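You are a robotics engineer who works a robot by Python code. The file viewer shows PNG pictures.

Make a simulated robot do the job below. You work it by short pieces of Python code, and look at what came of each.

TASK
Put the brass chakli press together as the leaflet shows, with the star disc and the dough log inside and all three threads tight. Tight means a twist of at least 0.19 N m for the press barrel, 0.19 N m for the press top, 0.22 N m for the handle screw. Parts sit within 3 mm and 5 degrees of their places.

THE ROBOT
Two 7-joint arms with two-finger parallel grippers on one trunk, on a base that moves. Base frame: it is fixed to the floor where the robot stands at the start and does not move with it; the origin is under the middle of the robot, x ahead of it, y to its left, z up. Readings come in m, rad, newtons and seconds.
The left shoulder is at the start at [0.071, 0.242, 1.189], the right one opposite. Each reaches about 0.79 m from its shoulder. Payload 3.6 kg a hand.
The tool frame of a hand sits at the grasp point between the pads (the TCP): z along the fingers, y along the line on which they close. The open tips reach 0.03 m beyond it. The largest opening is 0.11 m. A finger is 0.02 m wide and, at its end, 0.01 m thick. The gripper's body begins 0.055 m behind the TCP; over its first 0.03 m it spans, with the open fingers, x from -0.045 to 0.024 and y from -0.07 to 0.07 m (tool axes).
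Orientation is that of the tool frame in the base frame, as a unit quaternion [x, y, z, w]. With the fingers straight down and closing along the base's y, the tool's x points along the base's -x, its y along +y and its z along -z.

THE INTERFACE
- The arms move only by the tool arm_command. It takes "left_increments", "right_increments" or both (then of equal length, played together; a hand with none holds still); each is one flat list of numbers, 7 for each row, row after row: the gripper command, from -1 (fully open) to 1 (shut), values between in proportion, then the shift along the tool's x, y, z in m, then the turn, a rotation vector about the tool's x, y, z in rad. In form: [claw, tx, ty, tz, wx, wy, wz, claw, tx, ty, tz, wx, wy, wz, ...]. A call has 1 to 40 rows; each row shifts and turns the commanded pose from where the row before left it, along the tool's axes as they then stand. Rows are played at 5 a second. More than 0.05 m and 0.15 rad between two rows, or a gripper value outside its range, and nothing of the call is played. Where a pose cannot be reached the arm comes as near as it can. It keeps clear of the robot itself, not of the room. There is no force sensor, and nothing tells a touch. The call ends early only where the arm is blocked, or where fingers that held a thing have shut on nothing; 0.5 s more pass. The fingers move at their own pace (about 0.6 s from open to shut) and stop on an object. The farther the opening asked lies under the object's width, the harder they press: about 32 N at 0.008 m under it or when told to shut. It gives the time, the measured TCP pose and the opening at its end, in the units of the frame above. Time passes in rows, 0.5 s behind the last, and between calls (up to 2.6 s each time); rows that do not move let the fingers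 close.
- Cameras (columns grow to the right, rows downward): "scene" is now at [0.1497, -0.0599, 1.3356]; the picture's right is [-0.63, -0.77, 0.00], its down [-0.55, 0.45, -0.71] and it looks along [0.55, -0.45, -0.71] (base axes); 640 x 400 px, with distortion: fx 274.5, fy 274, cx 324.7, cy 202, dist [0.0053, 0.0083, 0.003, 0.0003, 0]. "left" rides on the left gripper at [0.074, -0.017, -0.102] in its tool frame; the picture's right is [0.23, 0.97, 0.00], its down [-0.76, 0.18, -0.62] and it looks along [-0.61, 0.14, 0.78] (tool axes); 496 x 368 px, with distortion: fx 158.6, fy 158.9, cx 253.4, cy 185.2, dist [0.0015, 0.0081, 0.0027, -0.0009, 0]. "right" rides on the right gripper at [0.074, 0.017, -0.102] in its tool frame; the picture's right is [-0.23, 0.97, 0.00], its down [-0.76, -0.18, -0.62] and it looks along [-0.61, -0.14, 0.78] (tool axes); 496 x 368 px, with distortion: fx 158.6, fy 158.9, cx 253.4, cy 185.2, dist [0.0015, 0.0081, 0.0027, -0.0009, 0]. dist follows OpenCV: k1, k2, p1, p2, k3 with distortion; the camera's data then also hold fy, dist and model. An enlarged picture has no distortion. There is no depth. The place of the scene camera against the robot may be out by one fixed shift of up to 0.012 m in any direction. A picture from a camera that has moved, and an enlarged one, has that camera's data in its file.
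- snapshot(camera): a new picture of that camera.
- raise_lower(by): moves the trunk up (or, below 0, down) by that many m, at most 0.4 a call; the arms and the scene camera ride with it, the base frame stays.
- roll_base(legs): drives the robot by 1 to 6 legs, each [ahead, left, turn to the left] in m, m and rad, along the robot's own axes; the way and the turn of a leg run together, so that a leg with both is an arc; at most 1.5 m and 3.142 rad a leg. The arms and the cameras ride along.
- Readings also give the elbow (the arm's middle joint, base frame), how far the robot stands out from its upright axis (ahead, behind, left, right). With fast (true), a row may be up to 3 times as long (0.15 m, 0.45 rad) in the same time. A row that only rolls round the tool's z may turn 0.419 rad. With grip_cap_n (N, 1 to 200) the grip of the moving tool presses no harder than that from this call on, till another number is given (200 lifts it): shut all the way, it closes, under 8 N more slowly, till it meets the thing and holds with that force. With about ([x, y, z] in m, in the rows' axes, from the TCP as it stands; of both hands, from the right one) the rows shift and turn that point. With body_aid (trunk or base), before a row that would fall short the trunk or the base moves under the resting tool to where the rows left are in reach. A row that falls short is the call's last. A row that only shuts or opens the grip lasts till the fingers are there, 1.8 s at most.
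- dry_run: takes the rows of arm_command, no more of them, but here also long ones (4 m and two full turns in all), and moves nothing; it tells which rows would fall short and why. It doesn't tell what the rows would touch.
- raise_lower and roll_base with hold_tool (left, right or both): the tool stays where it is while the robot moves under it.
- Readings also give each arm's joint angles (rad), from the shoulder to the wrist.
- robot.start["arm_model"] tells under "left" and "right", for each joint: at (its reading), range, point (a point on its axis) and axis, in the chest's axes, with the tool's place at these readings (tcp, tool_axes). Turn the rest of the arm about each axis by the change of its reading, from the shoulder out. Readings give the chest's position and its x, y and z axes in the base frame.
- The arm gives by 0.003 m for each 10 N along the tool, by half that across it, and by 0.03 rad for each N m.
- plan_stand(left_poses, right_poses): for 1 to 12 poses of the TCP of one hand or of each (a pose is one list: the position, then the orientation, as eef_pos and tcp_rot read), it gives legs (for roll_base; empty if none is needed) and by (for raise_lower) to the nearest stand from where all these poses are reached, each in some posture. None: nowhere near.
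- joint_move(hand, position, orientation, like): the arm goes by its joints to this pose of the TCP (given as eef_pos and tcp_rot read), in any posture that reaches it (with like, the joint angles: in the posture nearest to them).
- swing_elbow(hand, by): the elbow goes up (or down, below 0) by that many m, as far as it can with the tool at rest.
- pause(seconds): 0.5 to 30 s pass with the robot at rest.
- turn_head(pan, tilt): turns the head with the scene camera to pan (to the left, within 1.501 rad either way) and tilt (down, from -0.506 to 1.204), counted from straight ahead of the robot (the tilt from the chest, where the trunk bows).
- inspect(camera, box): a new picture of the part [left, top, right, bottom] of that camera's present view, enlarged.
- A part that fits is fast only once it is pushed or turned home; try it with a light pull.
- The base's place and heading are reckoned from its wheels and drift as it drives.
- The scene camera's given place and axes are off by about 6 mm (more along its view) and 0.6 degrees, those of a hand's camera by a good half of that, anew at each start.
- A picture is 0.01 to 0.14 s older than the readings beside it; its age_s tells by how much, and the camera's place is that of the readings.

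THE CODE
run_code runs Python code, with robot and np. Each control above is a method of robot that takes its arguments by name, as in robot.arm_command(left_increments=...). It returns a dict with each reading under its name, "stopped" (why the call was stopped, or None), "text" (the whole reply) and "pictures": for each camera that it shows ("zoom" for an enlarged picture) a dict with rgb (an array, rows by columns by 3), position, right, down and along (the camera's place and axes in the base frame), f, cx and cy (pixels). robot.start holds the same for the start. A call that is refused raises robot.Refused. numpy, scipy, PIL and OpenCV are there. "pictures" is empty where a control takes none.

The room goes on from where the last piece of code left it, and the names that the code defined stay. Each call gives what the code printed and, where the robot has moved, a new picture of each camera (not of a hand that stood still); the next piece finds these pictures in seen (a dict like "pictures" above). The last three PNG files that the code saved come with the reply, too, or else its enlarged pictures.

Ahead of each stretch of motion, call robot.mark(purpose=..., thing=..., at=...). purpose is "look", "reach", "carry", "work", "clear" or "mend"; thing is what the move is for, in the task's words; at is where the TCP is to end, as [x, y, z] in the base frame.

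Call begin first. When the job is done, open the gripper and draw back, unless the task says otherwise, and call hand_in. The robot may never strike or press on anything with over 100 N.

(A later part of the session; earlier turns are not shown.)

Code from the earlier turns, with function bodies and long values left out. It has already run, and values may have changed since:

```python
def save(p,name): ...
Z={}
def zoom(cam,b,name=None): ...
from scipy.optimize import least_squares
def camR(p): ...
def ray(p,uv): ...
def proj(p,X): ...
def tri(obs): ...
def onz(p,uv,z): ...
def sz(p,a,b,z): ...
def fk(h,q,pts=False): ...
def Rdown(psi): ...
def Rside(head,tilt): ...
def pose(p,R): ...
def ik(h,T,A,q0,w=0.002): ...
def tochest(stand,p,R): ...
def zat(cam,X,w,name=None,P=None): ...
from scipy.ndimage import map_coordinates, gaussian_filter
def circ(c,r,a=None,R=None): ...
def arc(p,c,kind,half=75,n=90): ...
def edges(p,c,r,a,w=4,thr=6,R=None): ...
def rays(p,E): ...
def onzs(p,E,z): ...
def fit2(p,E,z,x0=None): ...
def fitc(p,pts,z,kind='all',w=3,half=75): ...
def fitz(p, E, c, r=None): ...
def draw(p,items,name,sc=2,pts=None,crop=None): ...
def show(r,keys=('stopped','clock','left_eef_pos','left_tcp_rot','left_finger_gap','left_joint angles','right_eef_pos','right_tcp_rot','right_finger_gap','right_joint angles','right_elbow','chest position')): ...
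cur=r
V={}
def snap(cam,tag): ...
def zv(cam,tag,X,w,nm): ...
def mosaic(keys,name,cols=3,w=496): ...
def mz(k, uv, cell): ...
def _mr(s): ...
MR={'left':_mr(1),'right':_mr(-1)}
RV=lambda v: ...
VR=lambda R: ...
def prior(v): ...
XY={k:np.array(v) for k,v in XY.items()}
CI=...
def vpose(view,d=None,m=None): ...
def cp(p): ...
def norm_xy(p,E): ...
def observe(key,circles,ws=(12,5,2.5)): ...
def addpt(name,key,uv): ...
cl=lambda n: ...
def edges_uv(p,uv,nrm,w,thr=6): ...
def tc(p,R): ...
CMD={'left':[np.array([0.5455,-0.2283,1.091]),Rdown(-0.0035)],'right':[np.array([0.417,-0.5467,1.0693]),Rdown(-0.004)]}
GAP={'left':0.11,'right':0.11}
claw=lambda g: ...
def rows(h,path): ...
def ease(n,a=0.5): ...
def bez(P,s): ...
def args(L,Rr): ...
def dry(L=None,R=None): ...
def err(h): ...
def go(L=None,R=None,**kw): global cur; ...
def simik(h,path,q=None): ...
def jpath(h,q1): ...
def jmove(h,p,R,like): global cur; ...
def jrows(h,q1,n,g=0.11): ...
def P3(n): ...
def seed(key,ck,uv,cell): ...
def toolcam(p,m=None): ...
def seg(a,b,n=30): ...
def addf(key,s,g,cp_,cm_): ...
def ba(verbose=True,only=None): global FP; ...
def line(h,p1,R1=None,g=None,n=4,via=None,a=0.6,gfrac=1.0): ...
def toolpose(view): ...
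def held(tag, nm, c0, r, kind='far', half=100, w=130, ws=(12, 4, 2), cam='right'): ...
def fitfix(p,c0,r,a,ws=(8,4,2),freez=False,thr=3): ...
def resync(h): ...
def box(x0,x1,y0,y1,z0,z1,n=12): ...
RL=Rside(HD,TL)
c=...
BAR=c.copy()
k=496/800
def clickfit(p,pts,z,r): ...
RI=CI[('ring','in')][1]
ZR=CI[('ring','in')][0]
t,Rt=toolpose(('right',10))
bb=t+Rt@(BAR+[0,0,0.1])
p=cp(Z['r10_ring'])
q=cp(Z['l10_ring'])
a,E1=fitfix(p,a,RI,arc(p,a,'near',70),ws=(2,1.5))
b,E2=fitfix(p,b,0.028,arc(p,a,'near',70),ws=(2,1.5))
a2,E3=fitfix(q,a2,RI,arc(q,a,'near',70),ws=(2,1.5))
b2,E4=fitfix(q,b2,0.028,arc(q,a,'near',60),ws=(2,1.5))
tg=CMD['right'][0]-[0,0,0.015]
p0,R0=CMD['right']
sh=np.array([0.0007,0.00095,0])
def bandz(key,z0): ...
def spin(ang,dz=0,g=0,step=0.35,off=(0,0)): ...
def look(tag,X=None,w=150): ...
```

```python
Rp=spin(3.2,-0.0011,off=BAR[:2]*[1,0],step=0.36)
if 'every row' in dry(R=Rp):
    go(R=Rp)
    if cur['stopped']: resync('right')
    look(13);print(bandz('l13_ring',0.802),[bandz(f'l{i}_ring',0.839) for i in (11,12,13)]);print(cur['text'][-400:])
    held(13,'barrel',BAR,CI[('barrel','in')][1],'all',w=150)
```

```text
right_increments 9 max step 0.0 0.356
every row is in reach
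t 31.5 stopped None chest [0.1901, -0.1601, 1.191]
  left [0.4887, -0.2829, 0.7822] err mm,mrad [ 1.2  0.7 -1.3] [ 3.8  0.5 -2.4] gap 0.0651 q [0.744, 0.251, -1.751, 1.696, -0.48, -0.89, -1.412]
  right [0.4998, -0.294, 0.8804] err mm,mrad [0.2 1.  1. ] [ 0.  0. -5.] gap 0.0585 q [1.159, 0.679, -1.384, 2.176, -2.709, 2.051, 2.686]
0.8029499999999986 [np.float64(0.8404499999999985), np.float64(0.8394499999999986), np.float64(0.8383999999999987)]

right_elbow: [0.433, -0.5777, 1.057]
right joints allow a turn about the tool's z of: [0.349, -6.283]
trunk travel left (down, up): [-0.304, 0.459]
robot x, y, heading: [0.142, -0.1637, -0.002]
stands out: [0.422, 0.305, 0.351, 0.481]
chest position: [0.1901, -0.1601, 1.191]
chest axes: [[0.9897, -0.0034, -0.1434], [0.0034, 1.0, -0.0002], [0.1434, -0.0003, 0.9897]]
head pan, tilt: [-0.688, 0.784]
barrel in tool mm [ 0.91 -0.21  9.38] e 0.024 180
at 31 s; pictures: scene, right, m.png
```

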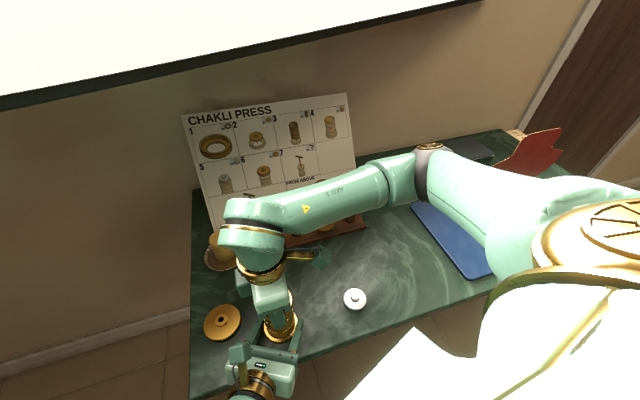

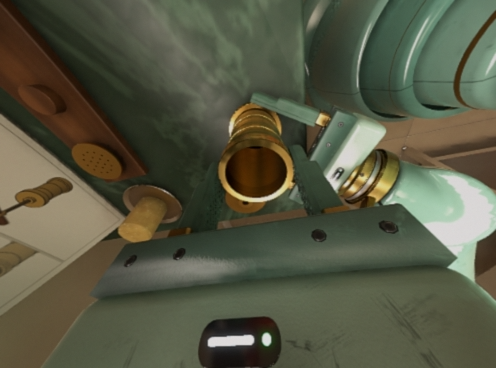

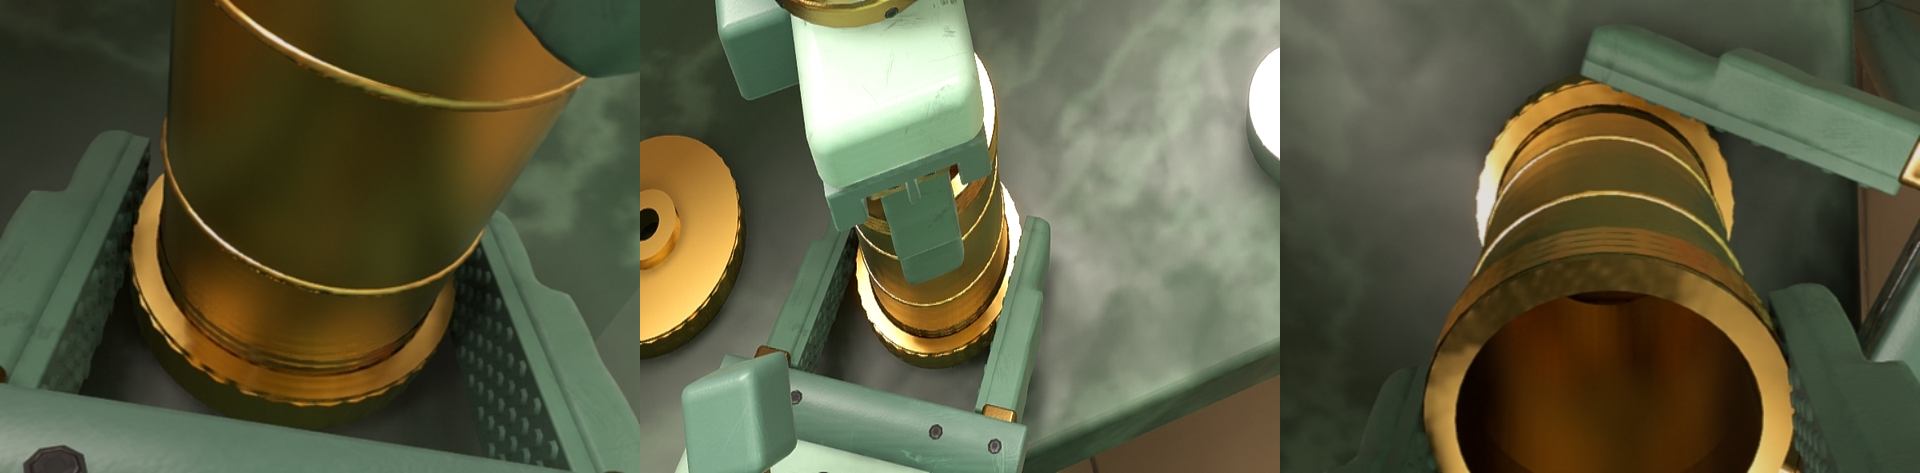

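```python
AX=np.array([0.4993,-0.2958])
def rewind(ang,gopen,z=None):
    p0,R0=CMD['right'];p1=np.r_[AX,p0[2] if z is None else z];n=int(np.ceil(ang/0.415))
    P=[(p0,R0,gopen)]+[(p0+(p1-p0)*min(1,3*s),R0@RV([0,0,-ang*s]),gopen) for s in np.arange(1,n+1)/n]
    return P+[(p1,P[-1][1],0)]
Rp=rewind(6.1,0.069,CMD['right'][0][2]+0.0005)
if 'every row' in dry(R=Rp):
    go(R=Rp)
    if not cur['stopped']:
        Rp=spin(6.15,-0.0021,step=0.39)
        if 'every row' in dry(R=Rp):
            go(R=Rp)
if cur['stopped']: resync('right')
look(14);print(bandz('l14_ring',0.802),bandz('l14_ring',0.837))
```

```text
right_increments 17 max step 0.0 0.407
every row is in reach
t 36.3 stopped None chest [0.1905, -0.1601, 1.1904]
  left [0.4886, -0.2829, 0.7822] err mm,mrad [ 1.1  0.7 -1.3] [ 2.5 -0.7  2.1] gap 0.0651 q [0.744, 0.251, -1.751, 1.7, -0.475, -0.894, -1.415]
  right [0.4989, -0.2956, 0.8806] err mm,mrad [-0.4  0.2  0.7] [ 1.  -1.7 -2.3] gap 0.0593 q [2.026, 0.438, -2.365, 2.182, -1.99, 1.019, -2.754]
right_increments 16 max step 0.0 0.384
every row is in reach
t 40.2 stopped None chest [0.1902, -0.1602, 1.1906]
  left [0.4887, -0.2827, 0.7822] err mm,mrad [ 1.2  0.9 -1.3] [ 3.8  0.5 -2.4] gap 0.0651 q [0.744, 0.253, -1.751, 1.698, -0.478, -0.892, -1.414]
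  right [0.4989, -0.2968, 0.8782] err mm,mrad [-0.4 -1.   0.4] [-0.6 -2.8  0.1] gap 0.0593 q [1.14, 0.682, -1.37, 2.18, -2.73, 2.059, 2.717]
0.8005999999999989 0.8359999999999987
at 40 s; pictures: scene, m.png
```

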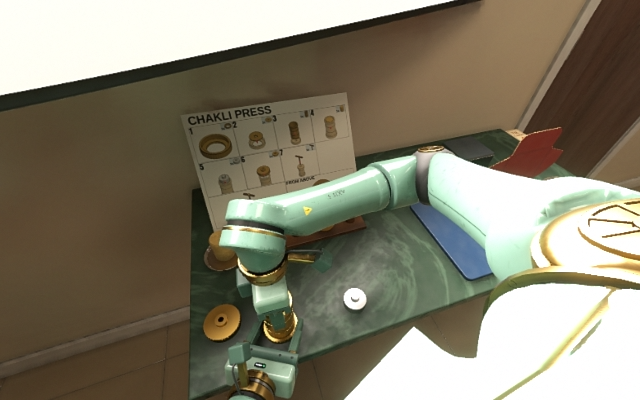

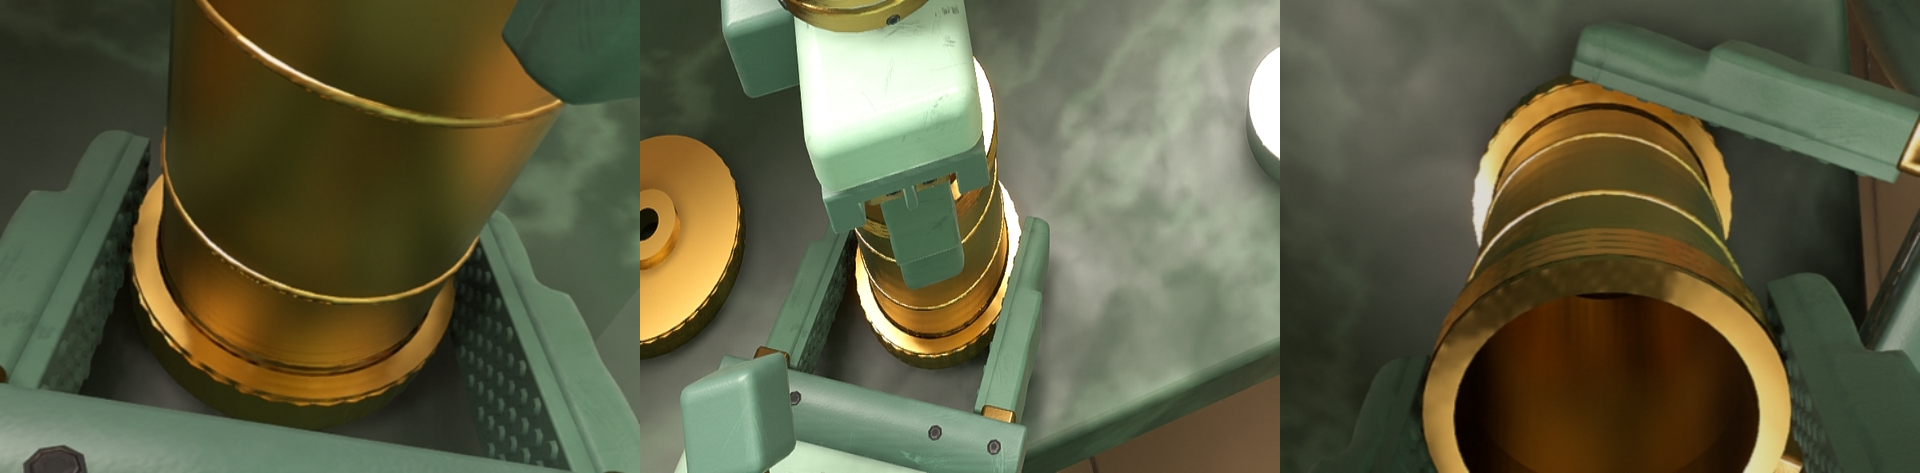

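```python
def spin2(angs,dz,g=0,off=(0,0)):
    p0,R0=CMD['right'];A=np.cumsum(angs);o=np.r_[off[0],off[1],0];out=[]
    for a_ in A:
        R=R0@RV([0,0,a_]);out.append((p0+R0@o-R@o+[0,0,dz*a_/A[-1]],R,g))
    return out
Rp=rewind(5.35,0.069,CMD['right'][0][2]+0.0002)
if 'every row' in dry(R=Rp):
    go(R=Rp)
    if not cur['stopped']:
        Rp=spin2([0.39]*6+[0.3,0.25]+[0.2]*7,-0.0014)
        if 'every row' in dry(R=Rp):
            go(R=Rp)
if cur['stopped']: resync('right')
look(15);print(bandz('l15_ring',0.802),bandz('l15_ring',0.837))
```

```text
right_increments 15 max step 0.0 0.412
every row is in reach
t 45.1 stopped None chest [0.1904, -0.1601, 1.1901]
  left [0.4885, -0.2827, 0.7821] err mm,mrad [ 1.   0.9 -1.4] [ 2.3  1.2 -3.4] gap 0.0651 q [0.744, 0.253, -1.751, 1.7, -0.476, -0.895, -1.414]
  right [0.5, -0.2958, 0.878] err mm,mrad [0.7 0.  0. ] [0.  0.  2.4] gap 0.0582 q [1.96, 0.485, -2.288, 2.175, -2.044, 1.121, -2.007]
right_increments 15 max step 0.0 0.39
every row is in reach
t 48.7 stopped None chest [0.1901, -0.1605, 1.1907]
  left [0.488, -0.2826, 0.7823] err mm,mrad [ 0.5  1.  -1.2] [-0.6  0.  -8.4] gap 0.0646 q [0.745, 0.257, -1.752, 1.7, -0.489, -0.881, -1.408]
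  right [0.4992, -0.2976, 0.876] err mm,mrad [-0.1 -1.8 -0.6] [-2.7 -0.9  8.3] gap 0.0593 q [1.325, 0.693, -1.576, 2.175, -2.555, 1.861, 1.817]
0.7986499999999991 0.8342999999999989
at 49 s; pictures: scene, right, m.png
```

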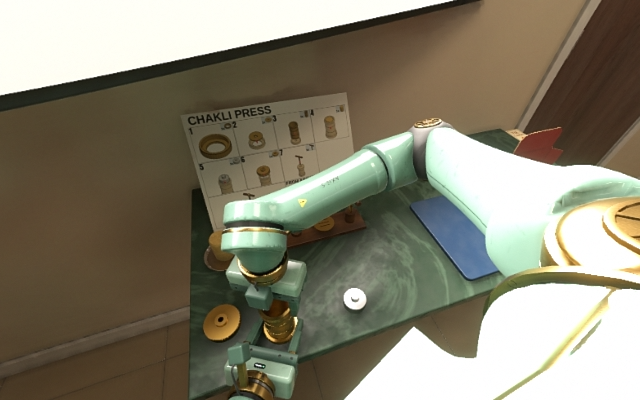

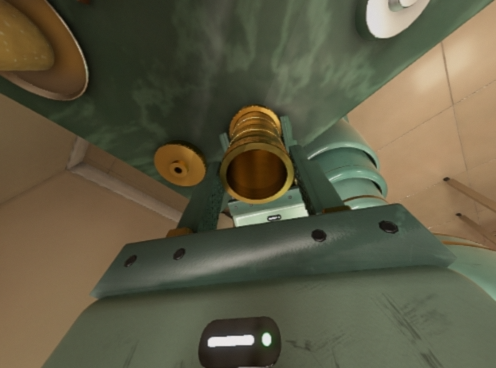

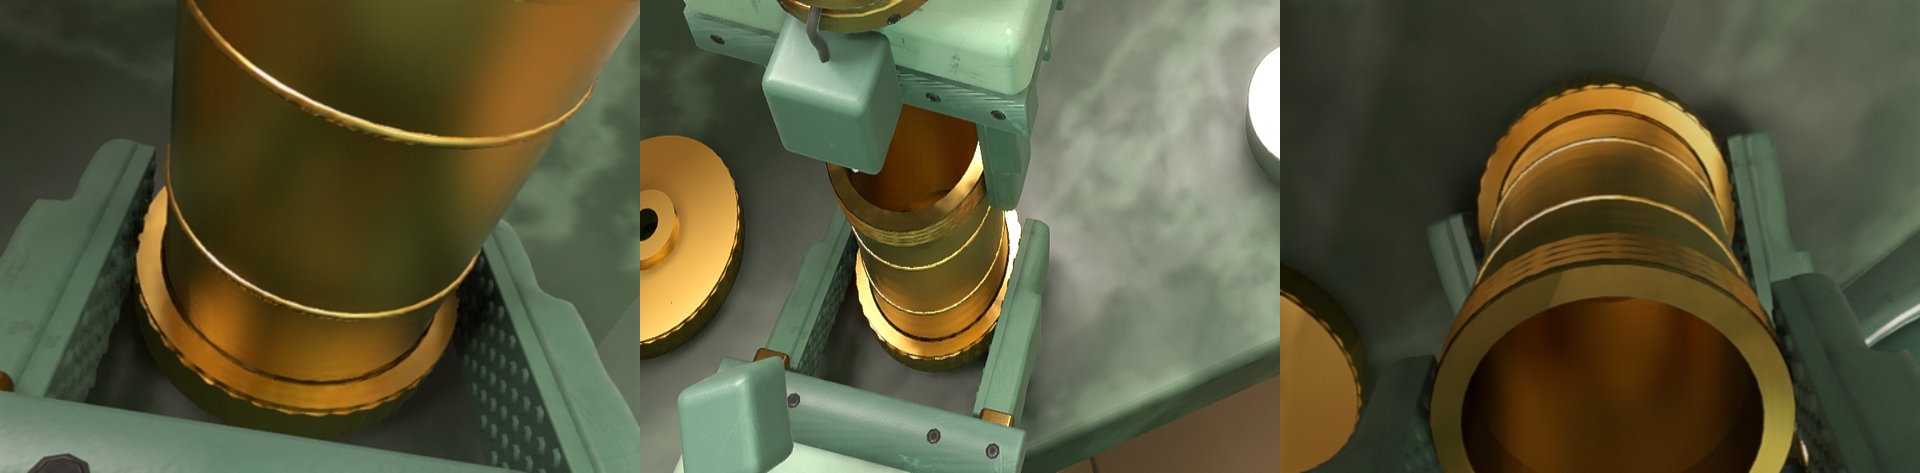

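```python
go(R=spin2([0.12]*5,-0.0001))
if cur['stopped']: resync('right')
look(16);print(bandz('l16_ring',0.802),bandz('l16_ring',0.837))
for tag in (13,14,15,16):
    print(tag,[ (VR(camR(V[(h,tag)]['full'])@MR[h].T@ (RL if h=='left' else Rdown(0)).T)*1e3).round(1) for h in ['left']])
print(VR(camR(V[('right',16)]['full'])@MR['right'].T@CMD['right'][1].T)*1e3)
```

```text
t 50.2 stopped None chest [0.19, -0.1602, 1.1906]
  left [0.4881, -0.2826, 0.7823] err mm,mrad [ 0.6  1.  -1.2] [ 2.4  4.2 -1.8] gap 0.0646 q [0.744, 0.255, -1.751, 1.7, -0.483, -0.888, -1.41]
  right [0.4983, -0.2962, 0.8766] err mm,mrad [-1.  -0.4  0.1] [-0.1  2.8  7.1] gap 0.0586 q [1.211, 0.688, -1.456, 2.175, -2.653, 1.974, 2.325]
0.7985499999999991 0.8341999999999989
13 [array([ 3.7, -0.3, -3.6])]
14 [array([ 3.9, -0.4, -3. ])]
15 [array([ 1.6,  0. , -9.6])]
16 [array([ 0.1, -0.2, -2.9])]
[0.9139 2.7152 7.0944]
at 50 s; pictures: scene, right, m.png
```

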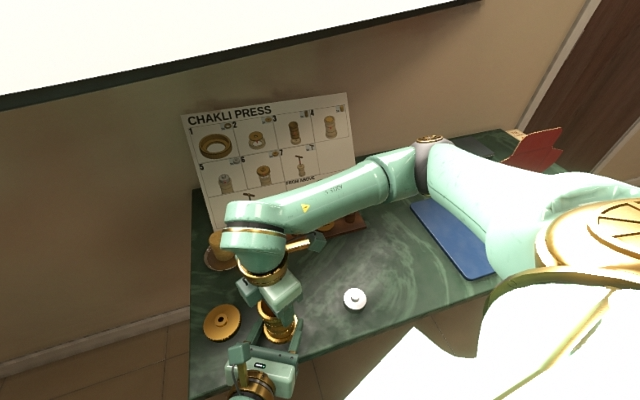

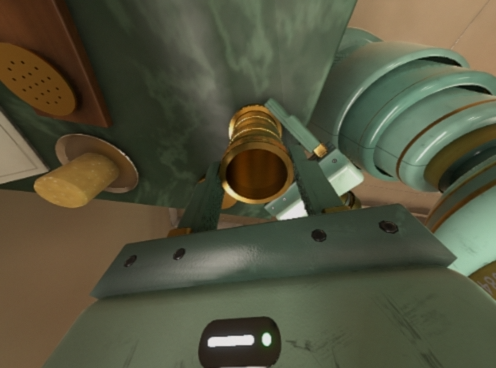

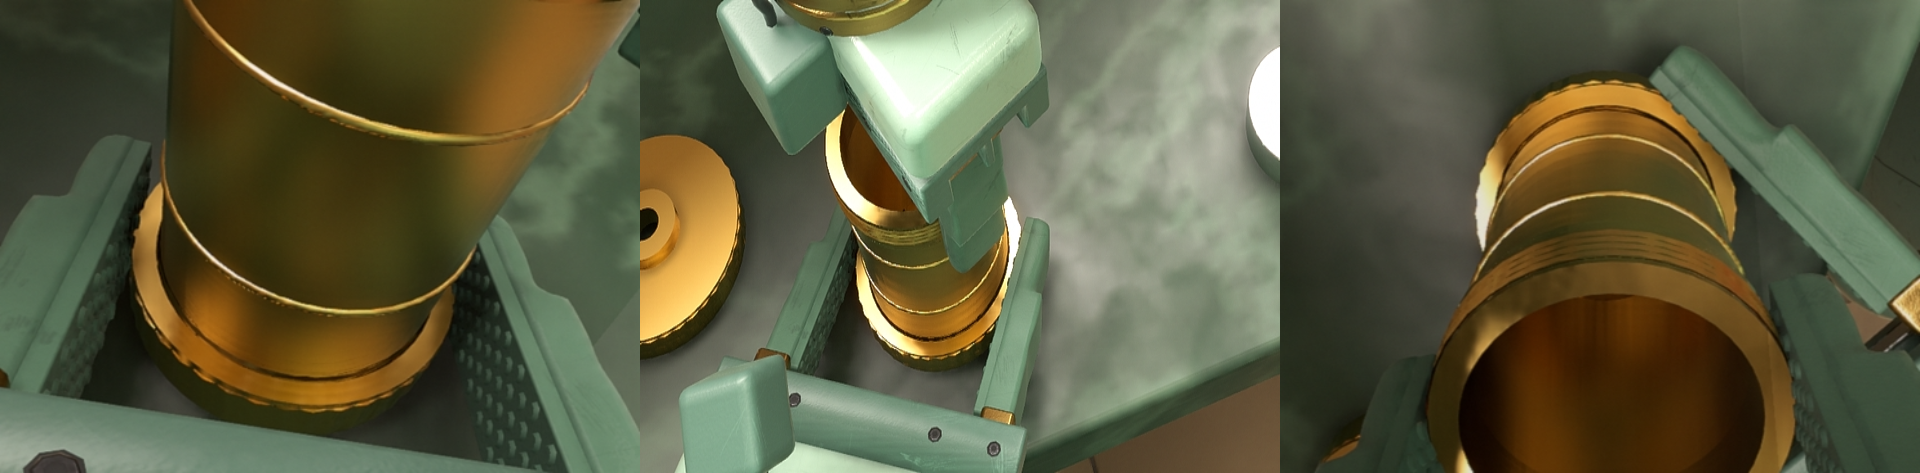

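```python
D0=np.array([0.735,-0.283,0.80])
zv('right',16,D0,140,'dough');zv('scene',16,D0,100,'dough')
zv('right',16,[0.697,-0.385,0.786],130,'dot')
Z['s16_dough']['view']=('scene',16)
def cyl_sil(p,c,r,z0,z1,n=25):
    d=np.array(p['position'])[:2]-c[:2];a0=np.arctan2(d[1],d[0]);da=np.arccos(r/np.linalg.norm(d))
    return [seg(np.r_[c[:2]+r*np.array([np.cos(a0+s*da),np.sin(a0+s*da)]),z0],np.r_[c[:2]+r*np.array([np.cos(a0+s*da),np.sin(a0+s*da)]),z1],n) for s in (-1,1)]
def sil_edges(p,c,r,z0,z1,w,thr=3):
    out=[]
    for S in cyl_sil(p,c,r,z0,z1):
        uv=proj(p,S);tg=uv[-1]-uv[0];tg/=np.linalg.norm(tg);out.append(edges_uv(p,uv,np.tile([tg[1],-tg[0]],(len(uv),1)),w,thr))
    return np.vstack(out)
def fitcyl(ps,c,r,ws=(14,5,2.5),fixr=False):
    c=np.array(c[:2],float)
    for w in ws:
        Es=[sil_edges(p,c,r,z0,z1,w) for p,z0,z1 in ps]
        def f(x):
            o=[]
            for (p,_,_),E in zip(ps,Es):
                D=rays(p,E)[:,:2];D/=np.linalg.norm(D,axis=1)[:,None];v=x[:2]-np.array(p['position'])[:2];o.append((np.abs(D[:,0]*v[1]-D[:,1]*v[0])-x[2])*1e3)
            return np.concatenate(o+[(x[:2]-c)*1.0])
        s=least_squares(f,np.r_[c,r],loss='cauchy',f_scale=0.2,x_scale=1e-3);c,r=s.x[:2],s.x[2]
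    print('cyl',c*1e3,r*1e3,np.median(abs(s.fun)));return c,r,Es
ps=cp(Z['s1_dough']);pl_=cp(Z['l1_dough'])
X,e=tri([(ps,mz('s1_dough',[(241,494)],3)[0]),(pl_,mz('l1_dough',[(227,585)],3)[0])]);print(X,e)
PP=[(ps,0.77,0.815),(pl_,0.77,0.815),(cp(Z['l9_dough']),0.77,0.81)]
c,r,Es=fitcyl(PP,X,0.0228);XY['dough']=c;RD=r;ZD=X[2]
mosaic([draw(p,[circ(np.r_[c,ZD],r-0.0015),circ(np.r_[c,0.763],r)],None,1,E) for (p,_,_),E in zip(PP,Es)]+[draw(cp(Z['r16_dough']),[circ(np.r_[c,ZD],r-0.0015),circ(np.r_[c,0.763],r)],None,1)],'m',2,w=700)
```

```text
[ 0.7299 -0.2855  0.8307] [0.0001, 0.0001]
cyl [ 734.3297 -286.0231] 23.552743401354753 0.06636058093026712
at 50 s; pictures: m.png
```

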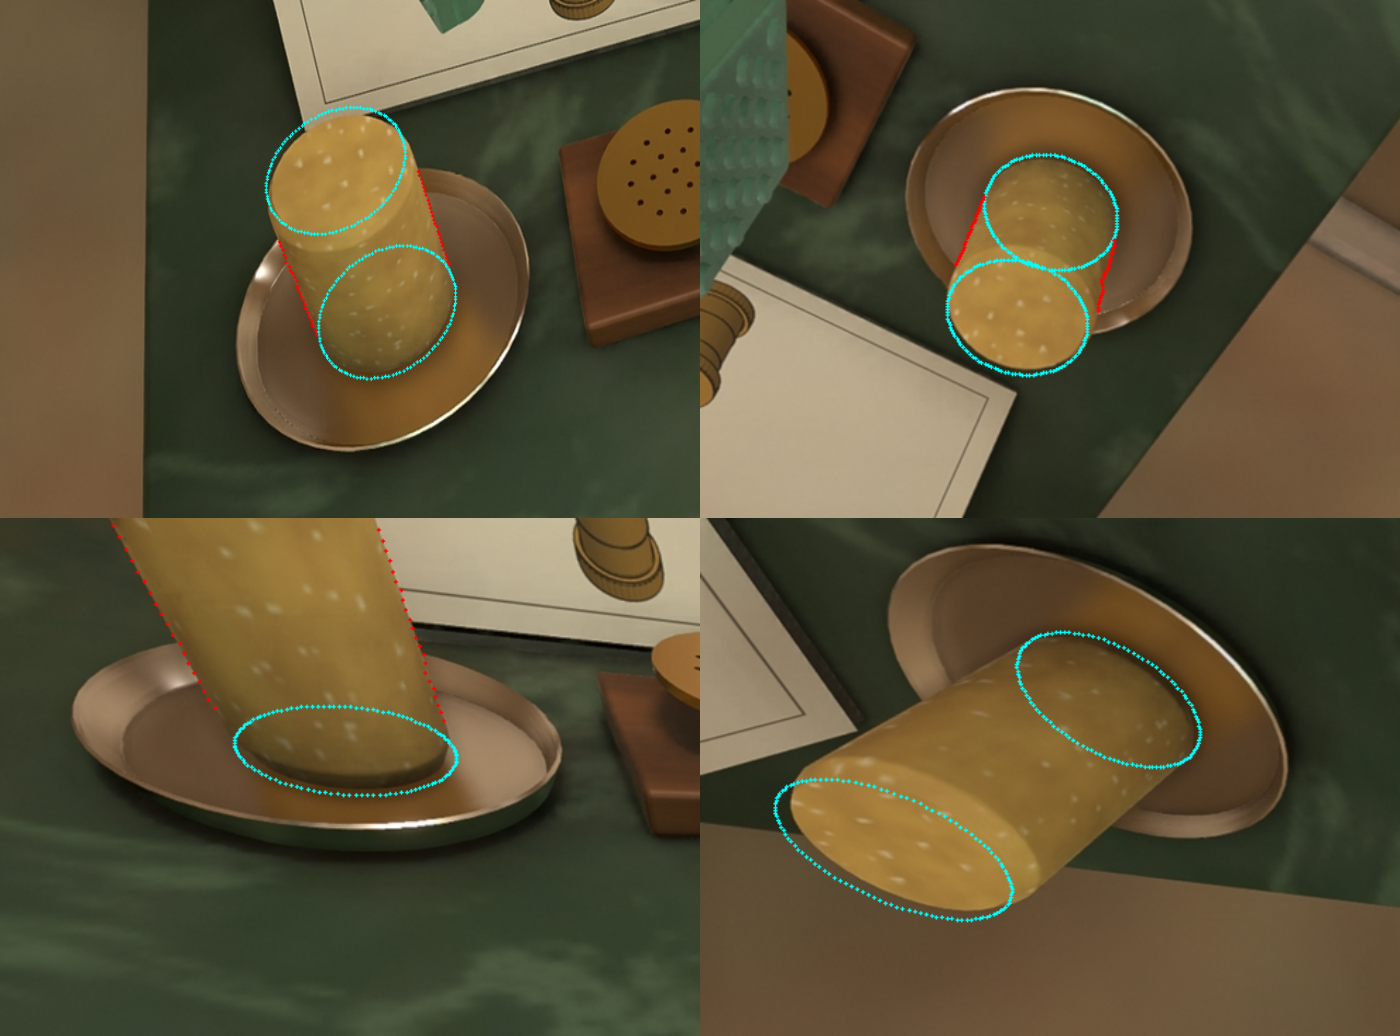

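```python
XY['dough']=np.array([0.7338,-0.286]);ZD=0.828
def hop(tg,R1,g,up0,up1,n,open0=None,rs=(0.15,0.9),a=0.8):
    p0,R0=CMD['right'];rv=VR(R0.T@R1);g0=GAP['right'] if open0 is None else open0;P=[] if open0 is None else [(p0,R0,open0)]
    c1=np.r_[p0[:2],up0];c2=np.r_[tg[:2],up1]
    for s in ease(n,a):
        u=np.clip((s-rs[0])/(rs[1]-rs[0]),0,1);P.append((bez([p0,c1,c1,c2,c2,tg],s),R0@RV(rv*u),g0+(g-g0)*min(1,1.5*u)))
    return P
def pp(P): print(np.array([np.r_[p,g] for p,R,g in P]).round(4))
tg=np.r_[XY['dough'],0.8445]
Rp=hop(tg,Rdown(-3.6),0.064,0.935,0.91,16,open0=0.069,a=0.4);pp(Rp)
if 'every row' in dry(R=Rp):
    robot.mark(purpose='reach',thing='dough log',at=[float(v) for v in tg])
    go(R=Rp)
    if cur['stopped']: resync('right')
    for h in ['left','right','scene']: snap(h,17)
    X=np.r_[XY['dough'],0.81];zv('right',17,X,150,'dough');zv('scene',17,X,106,'dough')
    mosaic([draw(cp(Z[k_]),[circ(np.r_[XY['dough'],ZD],0.0205),circ(np.r_[XY['dough'],ZD-0.003],0.0235)],None,2) for k_ in ['r17_dough','s17_dough']],'m',2,w=900)
```

```text
[[ 0.4993 -0.2958  0.8765  0.069 ]
 [ 0.4995 -0.2958  0.8878  0.069 ]
 [ 0.5009 -0.2957  0.8988  0.069 ]
 [ 0.5055 -0.2955  0.9083  0.069 ]
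 [ 0.5152 -0.2951  0.9156  0.0684]
 [ 0.5317 -0.2944  0.9201  0.0677]
 [ 0.555  -0.2935  0.922   0.067 ]
 [ 0.5841 -0.2923  0.9214  0.0662]
 [ 0.6166 -0.2909  0.9186  0.0655]
 [ 0.649  -0.2895  0.9141  0.0648]
 [ 0.6781 -0.2883  0.9081  0.064 ]
 [ 0.7014 -0.2874  0.9007  0.064 ]
 [ 0.7179 -0.2867  0.8918  0.064 ]
 [ 0.7276 -0.2863  0.8815  0.064 ]
 [ 0.7322 -0.2861  0.8698  0.064 ]
 [ 0.7336 -0.286   0.8572  0.064 ]
 [ 0.7338 -0.286   0.8445  0.064 ]]
right_increments 17 max step 0.033 0.107
every row is in reach
t 54.1 stopped None chest [0.1904, -0.1603, 1.1906]
  left [0.4881, -0.2828, 0.7823] err mm,mrad [ 0.6  0.8 -1.2] [-0.5  0.7  0. ] gap 0.0646 q [0.74, 0.253, -1.749, 1.7, -0.482, -0.895, -1.41]
  right [0.7334, -0.2852, 0.8459] err mm,mrad [-0.4  0.8  1.4] [6.8 2.5 0.5] gap 0.0657 q [1.429, 0.25, -1.569, 0.963, -2.241, 1.621, 0.702]
at 54 s; pictures: scene, right, m.png
```

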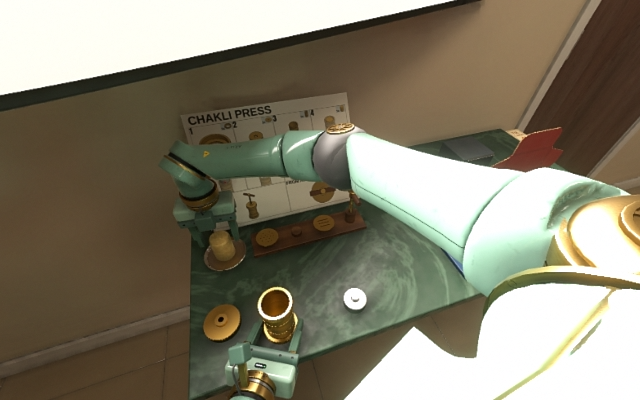

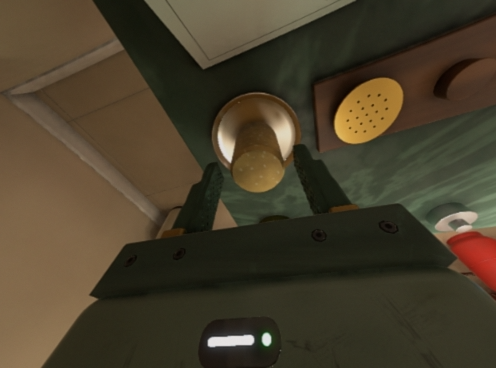

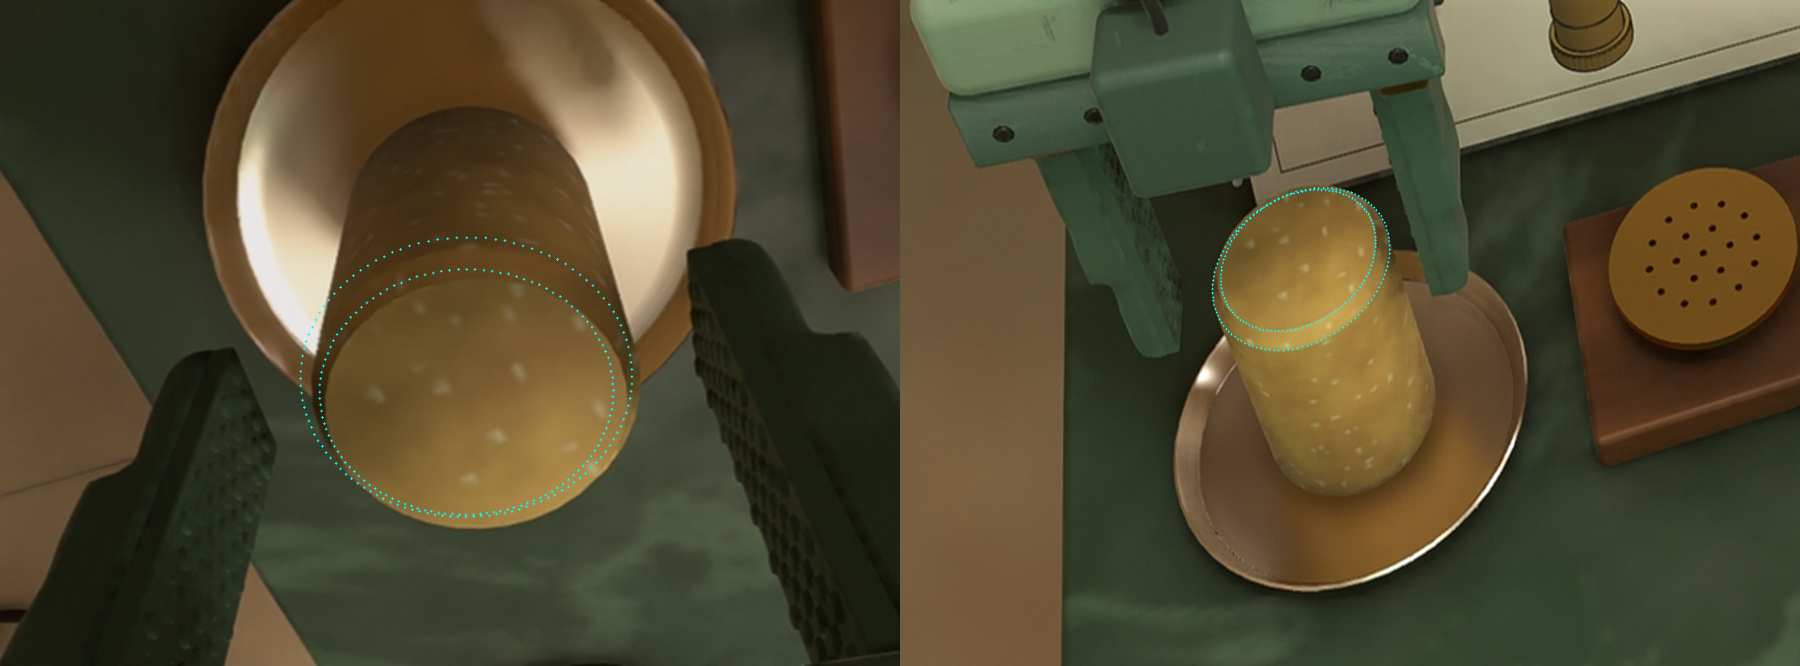

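```python
XY['press']=AX.copy();CI[('press','in')]=[0.867,CI[('barrel','in')][1],'all',0]
for n,w in [('top',106),('piston',106),('slot',106),('press',106)]:
    zv('scene',17,P3(n),w,n)
for n in ['top','piston','slot']: observe('s17_'+n,cl(n),ws=(8,3,2))
ba(False)
p=cp(Z['s17_press']);c,E=fitfix(p,P3('press'),CI[('press','in')][1],arc(p,P3('press'),'all'))
XY['press']=(c[:2]+AX)/2
R0=CMD['right'][1];p1=CMD['right'][0]+R0@np.array([-0.001,0.0008,0])
go(R=[(p1,R0,0.055),(p1,R0,0)],grip_cap_n=8)
if not cur['stopped'] and 0.04<cur['right_finger_gap']<0.05:
    tg=np.r_[XY['press'],0.867+0.009+(0.8455-0.762)]
    Rp=hop(tg,Rdown(-2.6),0,0.975,0.99,14,a=0.6);pp(Rp)
    if 'every row' in dry(R=Rp):
        robot.mark(purpose='carry',thing='dough log',at=[float(v) for v in tg])
        go(R=Rp)
        for h in ['left','right','scene']: snap(h,18)
        X=np.r_[XY['press'],0.88];zv('right',18,X+[0,0,0.02],130,'dough');zv('scene',18,X,120,'dough');zv('left',18,X,220,'dough')
        mosaic(['r18_dough','s18_dough','l18_dough'],'m',2,w=900)
```

```text
s17_top ('top', 'hole') shift mm [-0.04 -0.02] r 5.5 n 180 e 0.012
s17_piston ('piston', 'o') shift mm [0.06 0.18] r 23.88 n 163 e 0.053
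s17_slot ('slot', 'o') shift mm [0.05 0.07] r 27.75 n 89 e 0.023
cost 43.5
  fit mm [ 499.25 -295.45  867.  ] e 0.028 180
t 56.1 stopped None chest [0.19, -0.1602, 1.1907]
  left [0.4881, -0.2828, 0.7823] err mm,mrad [ 0.6  0.8 -1.2] [-0.5  0.7  0. ] gap 0.0646 q [0.74, 0.253, -1.749, 1.698, -0.482, -0.894, -1.41]
  right [0.7313, -0.285, 0.8461] err mm,mrad [-1.2  1.3  1.6] [ 3.4 -2.9  2.4] gap 0.046 q [1.429, 0.258, -1.571, 0.984, -2.246, 1.62, 0.716]
[[ 0.7324 -0.2863  0.8671  0.    ]
 [ 0.7311 -0.2863  0.8938  0.    ]
 [ 0.7256 -0.2866  0.9197  0.    ]
 [ 0.7123 -0.2871  0.9417  0.    ]
 [ 0.6888 -0.288   0.9584  0.    ]
 [ 0.6554 -0.2894  0.9701  0.    ]
 [ 0.6159 -0.291   0.9775  0.    ]
 [ 0.5764 -0.2925  0.9813  0.    ]
 [ 0.543  -0.2939  0.9823  0.    ]
 [ 0.5195 -0.2948  0.9805  0.    ]
 [ 0.5063 -0.2953  0.9765  0.    ]
 [ 0.5008 -0.2956  0.9709  0.    ]
 [ 0.4994 -0.2956  0.9648  0.    ]
 [ 0.4993 -0.2956  0.9595  0.    ]]
right_increments 14 max step 0.04 0.123
every row is in reach
t 59.3 stopped None chest [0.1902, -0.1603, 1.1906]
  left [0.4882, -0.2827, 0.7823] err mm,mrad [ 0.7  0.9 -1.2] [-0.5  0.7  0. ] gap 0.0646 q [0.74, 0.253, -1.749, 1.7, -0.482, -0.894, -1.41]
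  right [0.5004, -0.2961, 0.9603] err mm,mrad [ 1.1 -0.5  0.8] [ 0.9  4.4 -3.1] gap 0.046 q [1.684, 0.7, -1.679, 2.251, -2.227, 1.794, 0.452]
at 59 s; pictures: scene, right, m.png
```

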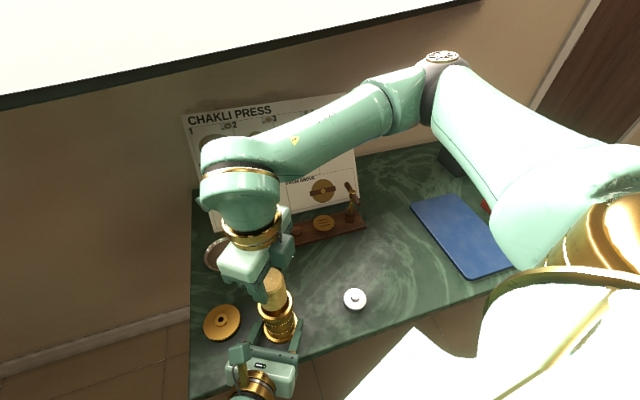

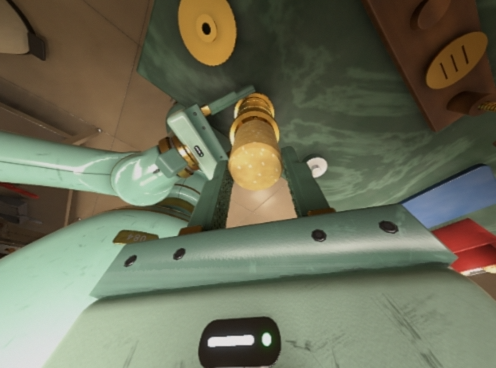

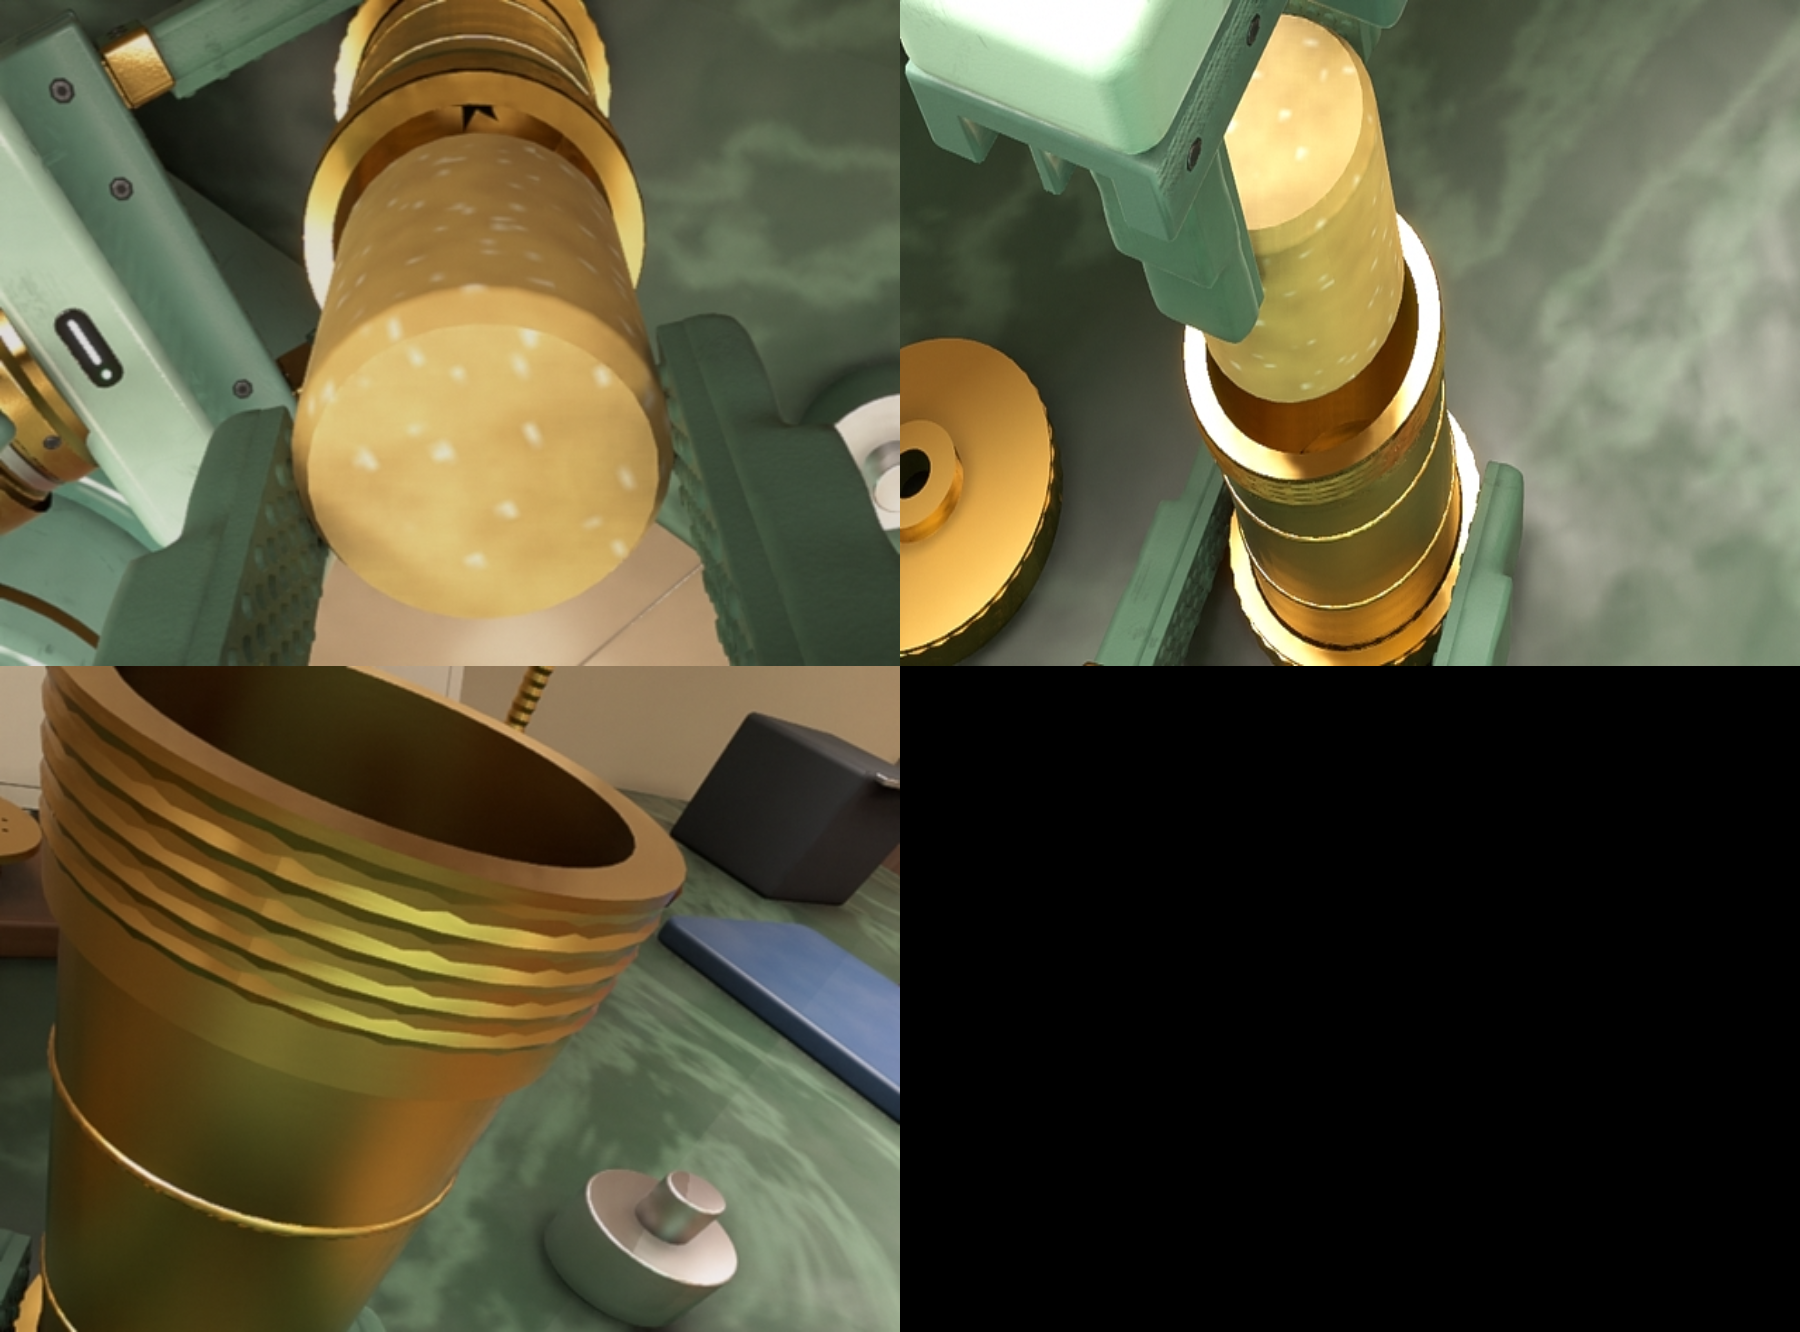

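```python
def need(pairs):
    # pairs: (camera position, target xy, part xy) as seen by that camera; only the sideways part counts
    A=[];b=[]
    for o,t,c in pairs:
        d=t[:2]-o[:2];d/=np.linalg.norm(d);l=np.array([-d[1],d[0]]);A.append(l);b.append(l@(t[:2]-c[:2]));print('  lateral',l,b[-1]*1e3,'along',d@(t[:2]-c[:2])*1e3)
    x=np.linalg.lstsq(np.array(A),np.array(b),rcond=None)[0];print('need mm',x*1e3);return x
t,Rt=toolpose(('right',18));prs=[];ims=[]
for key,(z0,z1) in [('r18_dough',(0.888,0.925)),('s18_dough',(0.884,0.89))]:
    p=cp(Z[key]);b,E=fitfix(p,P3('press'),CI[('press','in')][1],arc(p,P3('press'),'near',85),ws=(6,3,2))
    if key[0]=='r': c,r,Es=fitcyl([(p,z0,z1)],t,0.0235,ws=(6,3,2));E2=Es[0]
    else: c,E2=fitfix(p,np.r_[t[:2],0.8805],0.0232,arc(p,t,'near',85),ws=(6,3,2))
    prs.append((p['position'],b,c));ims.append(draw(p,[],None,1,np.r_[E,E2]))
sh=need(prs);print(t);mosaic(ims,'m',2,w=700)
c,im=held(18,'doughtop',[0,0,0.017],0.0205,'far',half=80,w=110)
```

```text
fit mm [ 499.73 -296.35  867.  ] e 0.046 89
cyl [ 570.2939 -272.6578] 0.01689095534164241 0.0
  fit mm [ 499.28 -295.27  867.  ] e 0.038 90
  fit mm [ 501.61 -295.85  880.5 ] e 0.112 90
  lateral [ 0.3183 -0.948 ] -0.0006865296456370283 along 74.43460929481743
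  lateral [0.3152 0.949 ] -0.19200071929365145 along -2.3923028393701014
need mm [-0.304  -0.1013]
[ 0.5009 -0.2972  0.9589]
doughtop in tool mm [ 2.43  0.12 12.79] e 0.02 90
at 59 s; pictures: m.png
```

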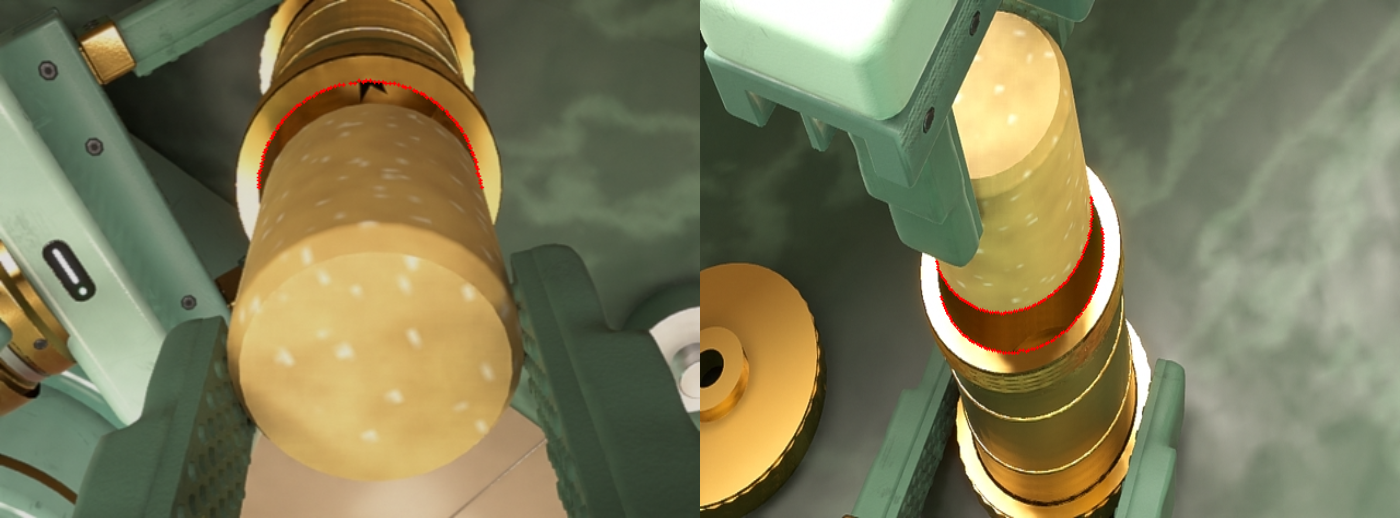

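```python
def need3(pairs):
    # pairs: (camera position, target centre, part centre at an assumed height); solves the part's height too
    A=[];b=[]
    for o,t,c in pairs:
        k=(c[:2]-o[:2])/(c[2]-o[2])
        for i in range(2): A.append([i==0,i==1,k[i]]);b.append(t[i]-c[i])
    x,res=np.linalg.lstsq(np.array(A,float),np.array(b),rcond=None)[:2];print('need mm',x[:2]*1e3,'dz',x[2]*1e3,'res',np.sqrt(res)*1e3);return x[:2]
p=cp(Z['r18_dough']);c,E2=fitfix(p,np.r_[t[:2],0.8805],0.0232,arc(p,t,'near',70),ws=(6,3,2));prs[0]=(prs[0][0],prs[0][1],c)
sh=need3(prs)
```

```text
fit mm [ 501.16 -296.91  880.5 ] e 0.088 90
need mm [-1.8285  0.4136] dz 1.0028289741243706 res [0.0116]
at 59 s; pictures: none, as the robot has not moved
```

```python
p0,R0=CMD['right'];xy=np.array([0.4983,-0.2956]);tg=np.r_[xy,0.9]
robot.mark(purpose='carry',thing='dough log',at=[float(v) for v in tg])
go(R=[(np.r_[xy,z],R0,0) for z in (0.956,0.951,0.945,0.937,0.926,0.915,0.906,0.9015,0.9)])
if cur['stopped']: resync('right')
c,im=held(19,'doughtop',[0.0024,0,0.0128],0.0205,'far',half=80,w=130)
# piston knob from the earlier close views
p=cp(Z['r3_piston']);k=496/600
print('knob',fitz(p,(np.array([(160,738),(200,727),(260,745),(288,775),(255,792),(195,775)])-[0,444])*k,np.r_[XY['piston'],0.79]))
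p=cp(Z['l2_piston']);print('knob',fitz(p,mz('l2_piston',[(711,895),(733,880),(763,903),(742,918)],7),np.r_[XY['piston'],0.79]))
mosaic([im],'m',1,w=700)
```

```text
t 61.5 stopped None chest [0.1902, -0.1603, 1.1906]
  left [0.4882, -0.2827, 0.7823] err mm,mrad [ 0.7  0.9 -1.2] [-0.5  0.7  0. ] gap 0.0646 q [0.74, 0.253, -1.749, 1.7, -0.482, -0.895, -1.41]
  right [0.4996, -0.2961, 0.8999] err mm,mrad [ 1.3 -0.5 -0.1] [ 0.9  4.4 -3.1] gap 0.046 q [1.56, 0.689, -1.759, 2.206, -2.353, 1.696, 0.489]
doughtop in tool mm [ 3.11  0.31 11.99] e 0.036 90
knob [0.7902 0.0089]
knob [0.7913 0.009 ]
at 62 s; pictures: scene, right, m.png
```

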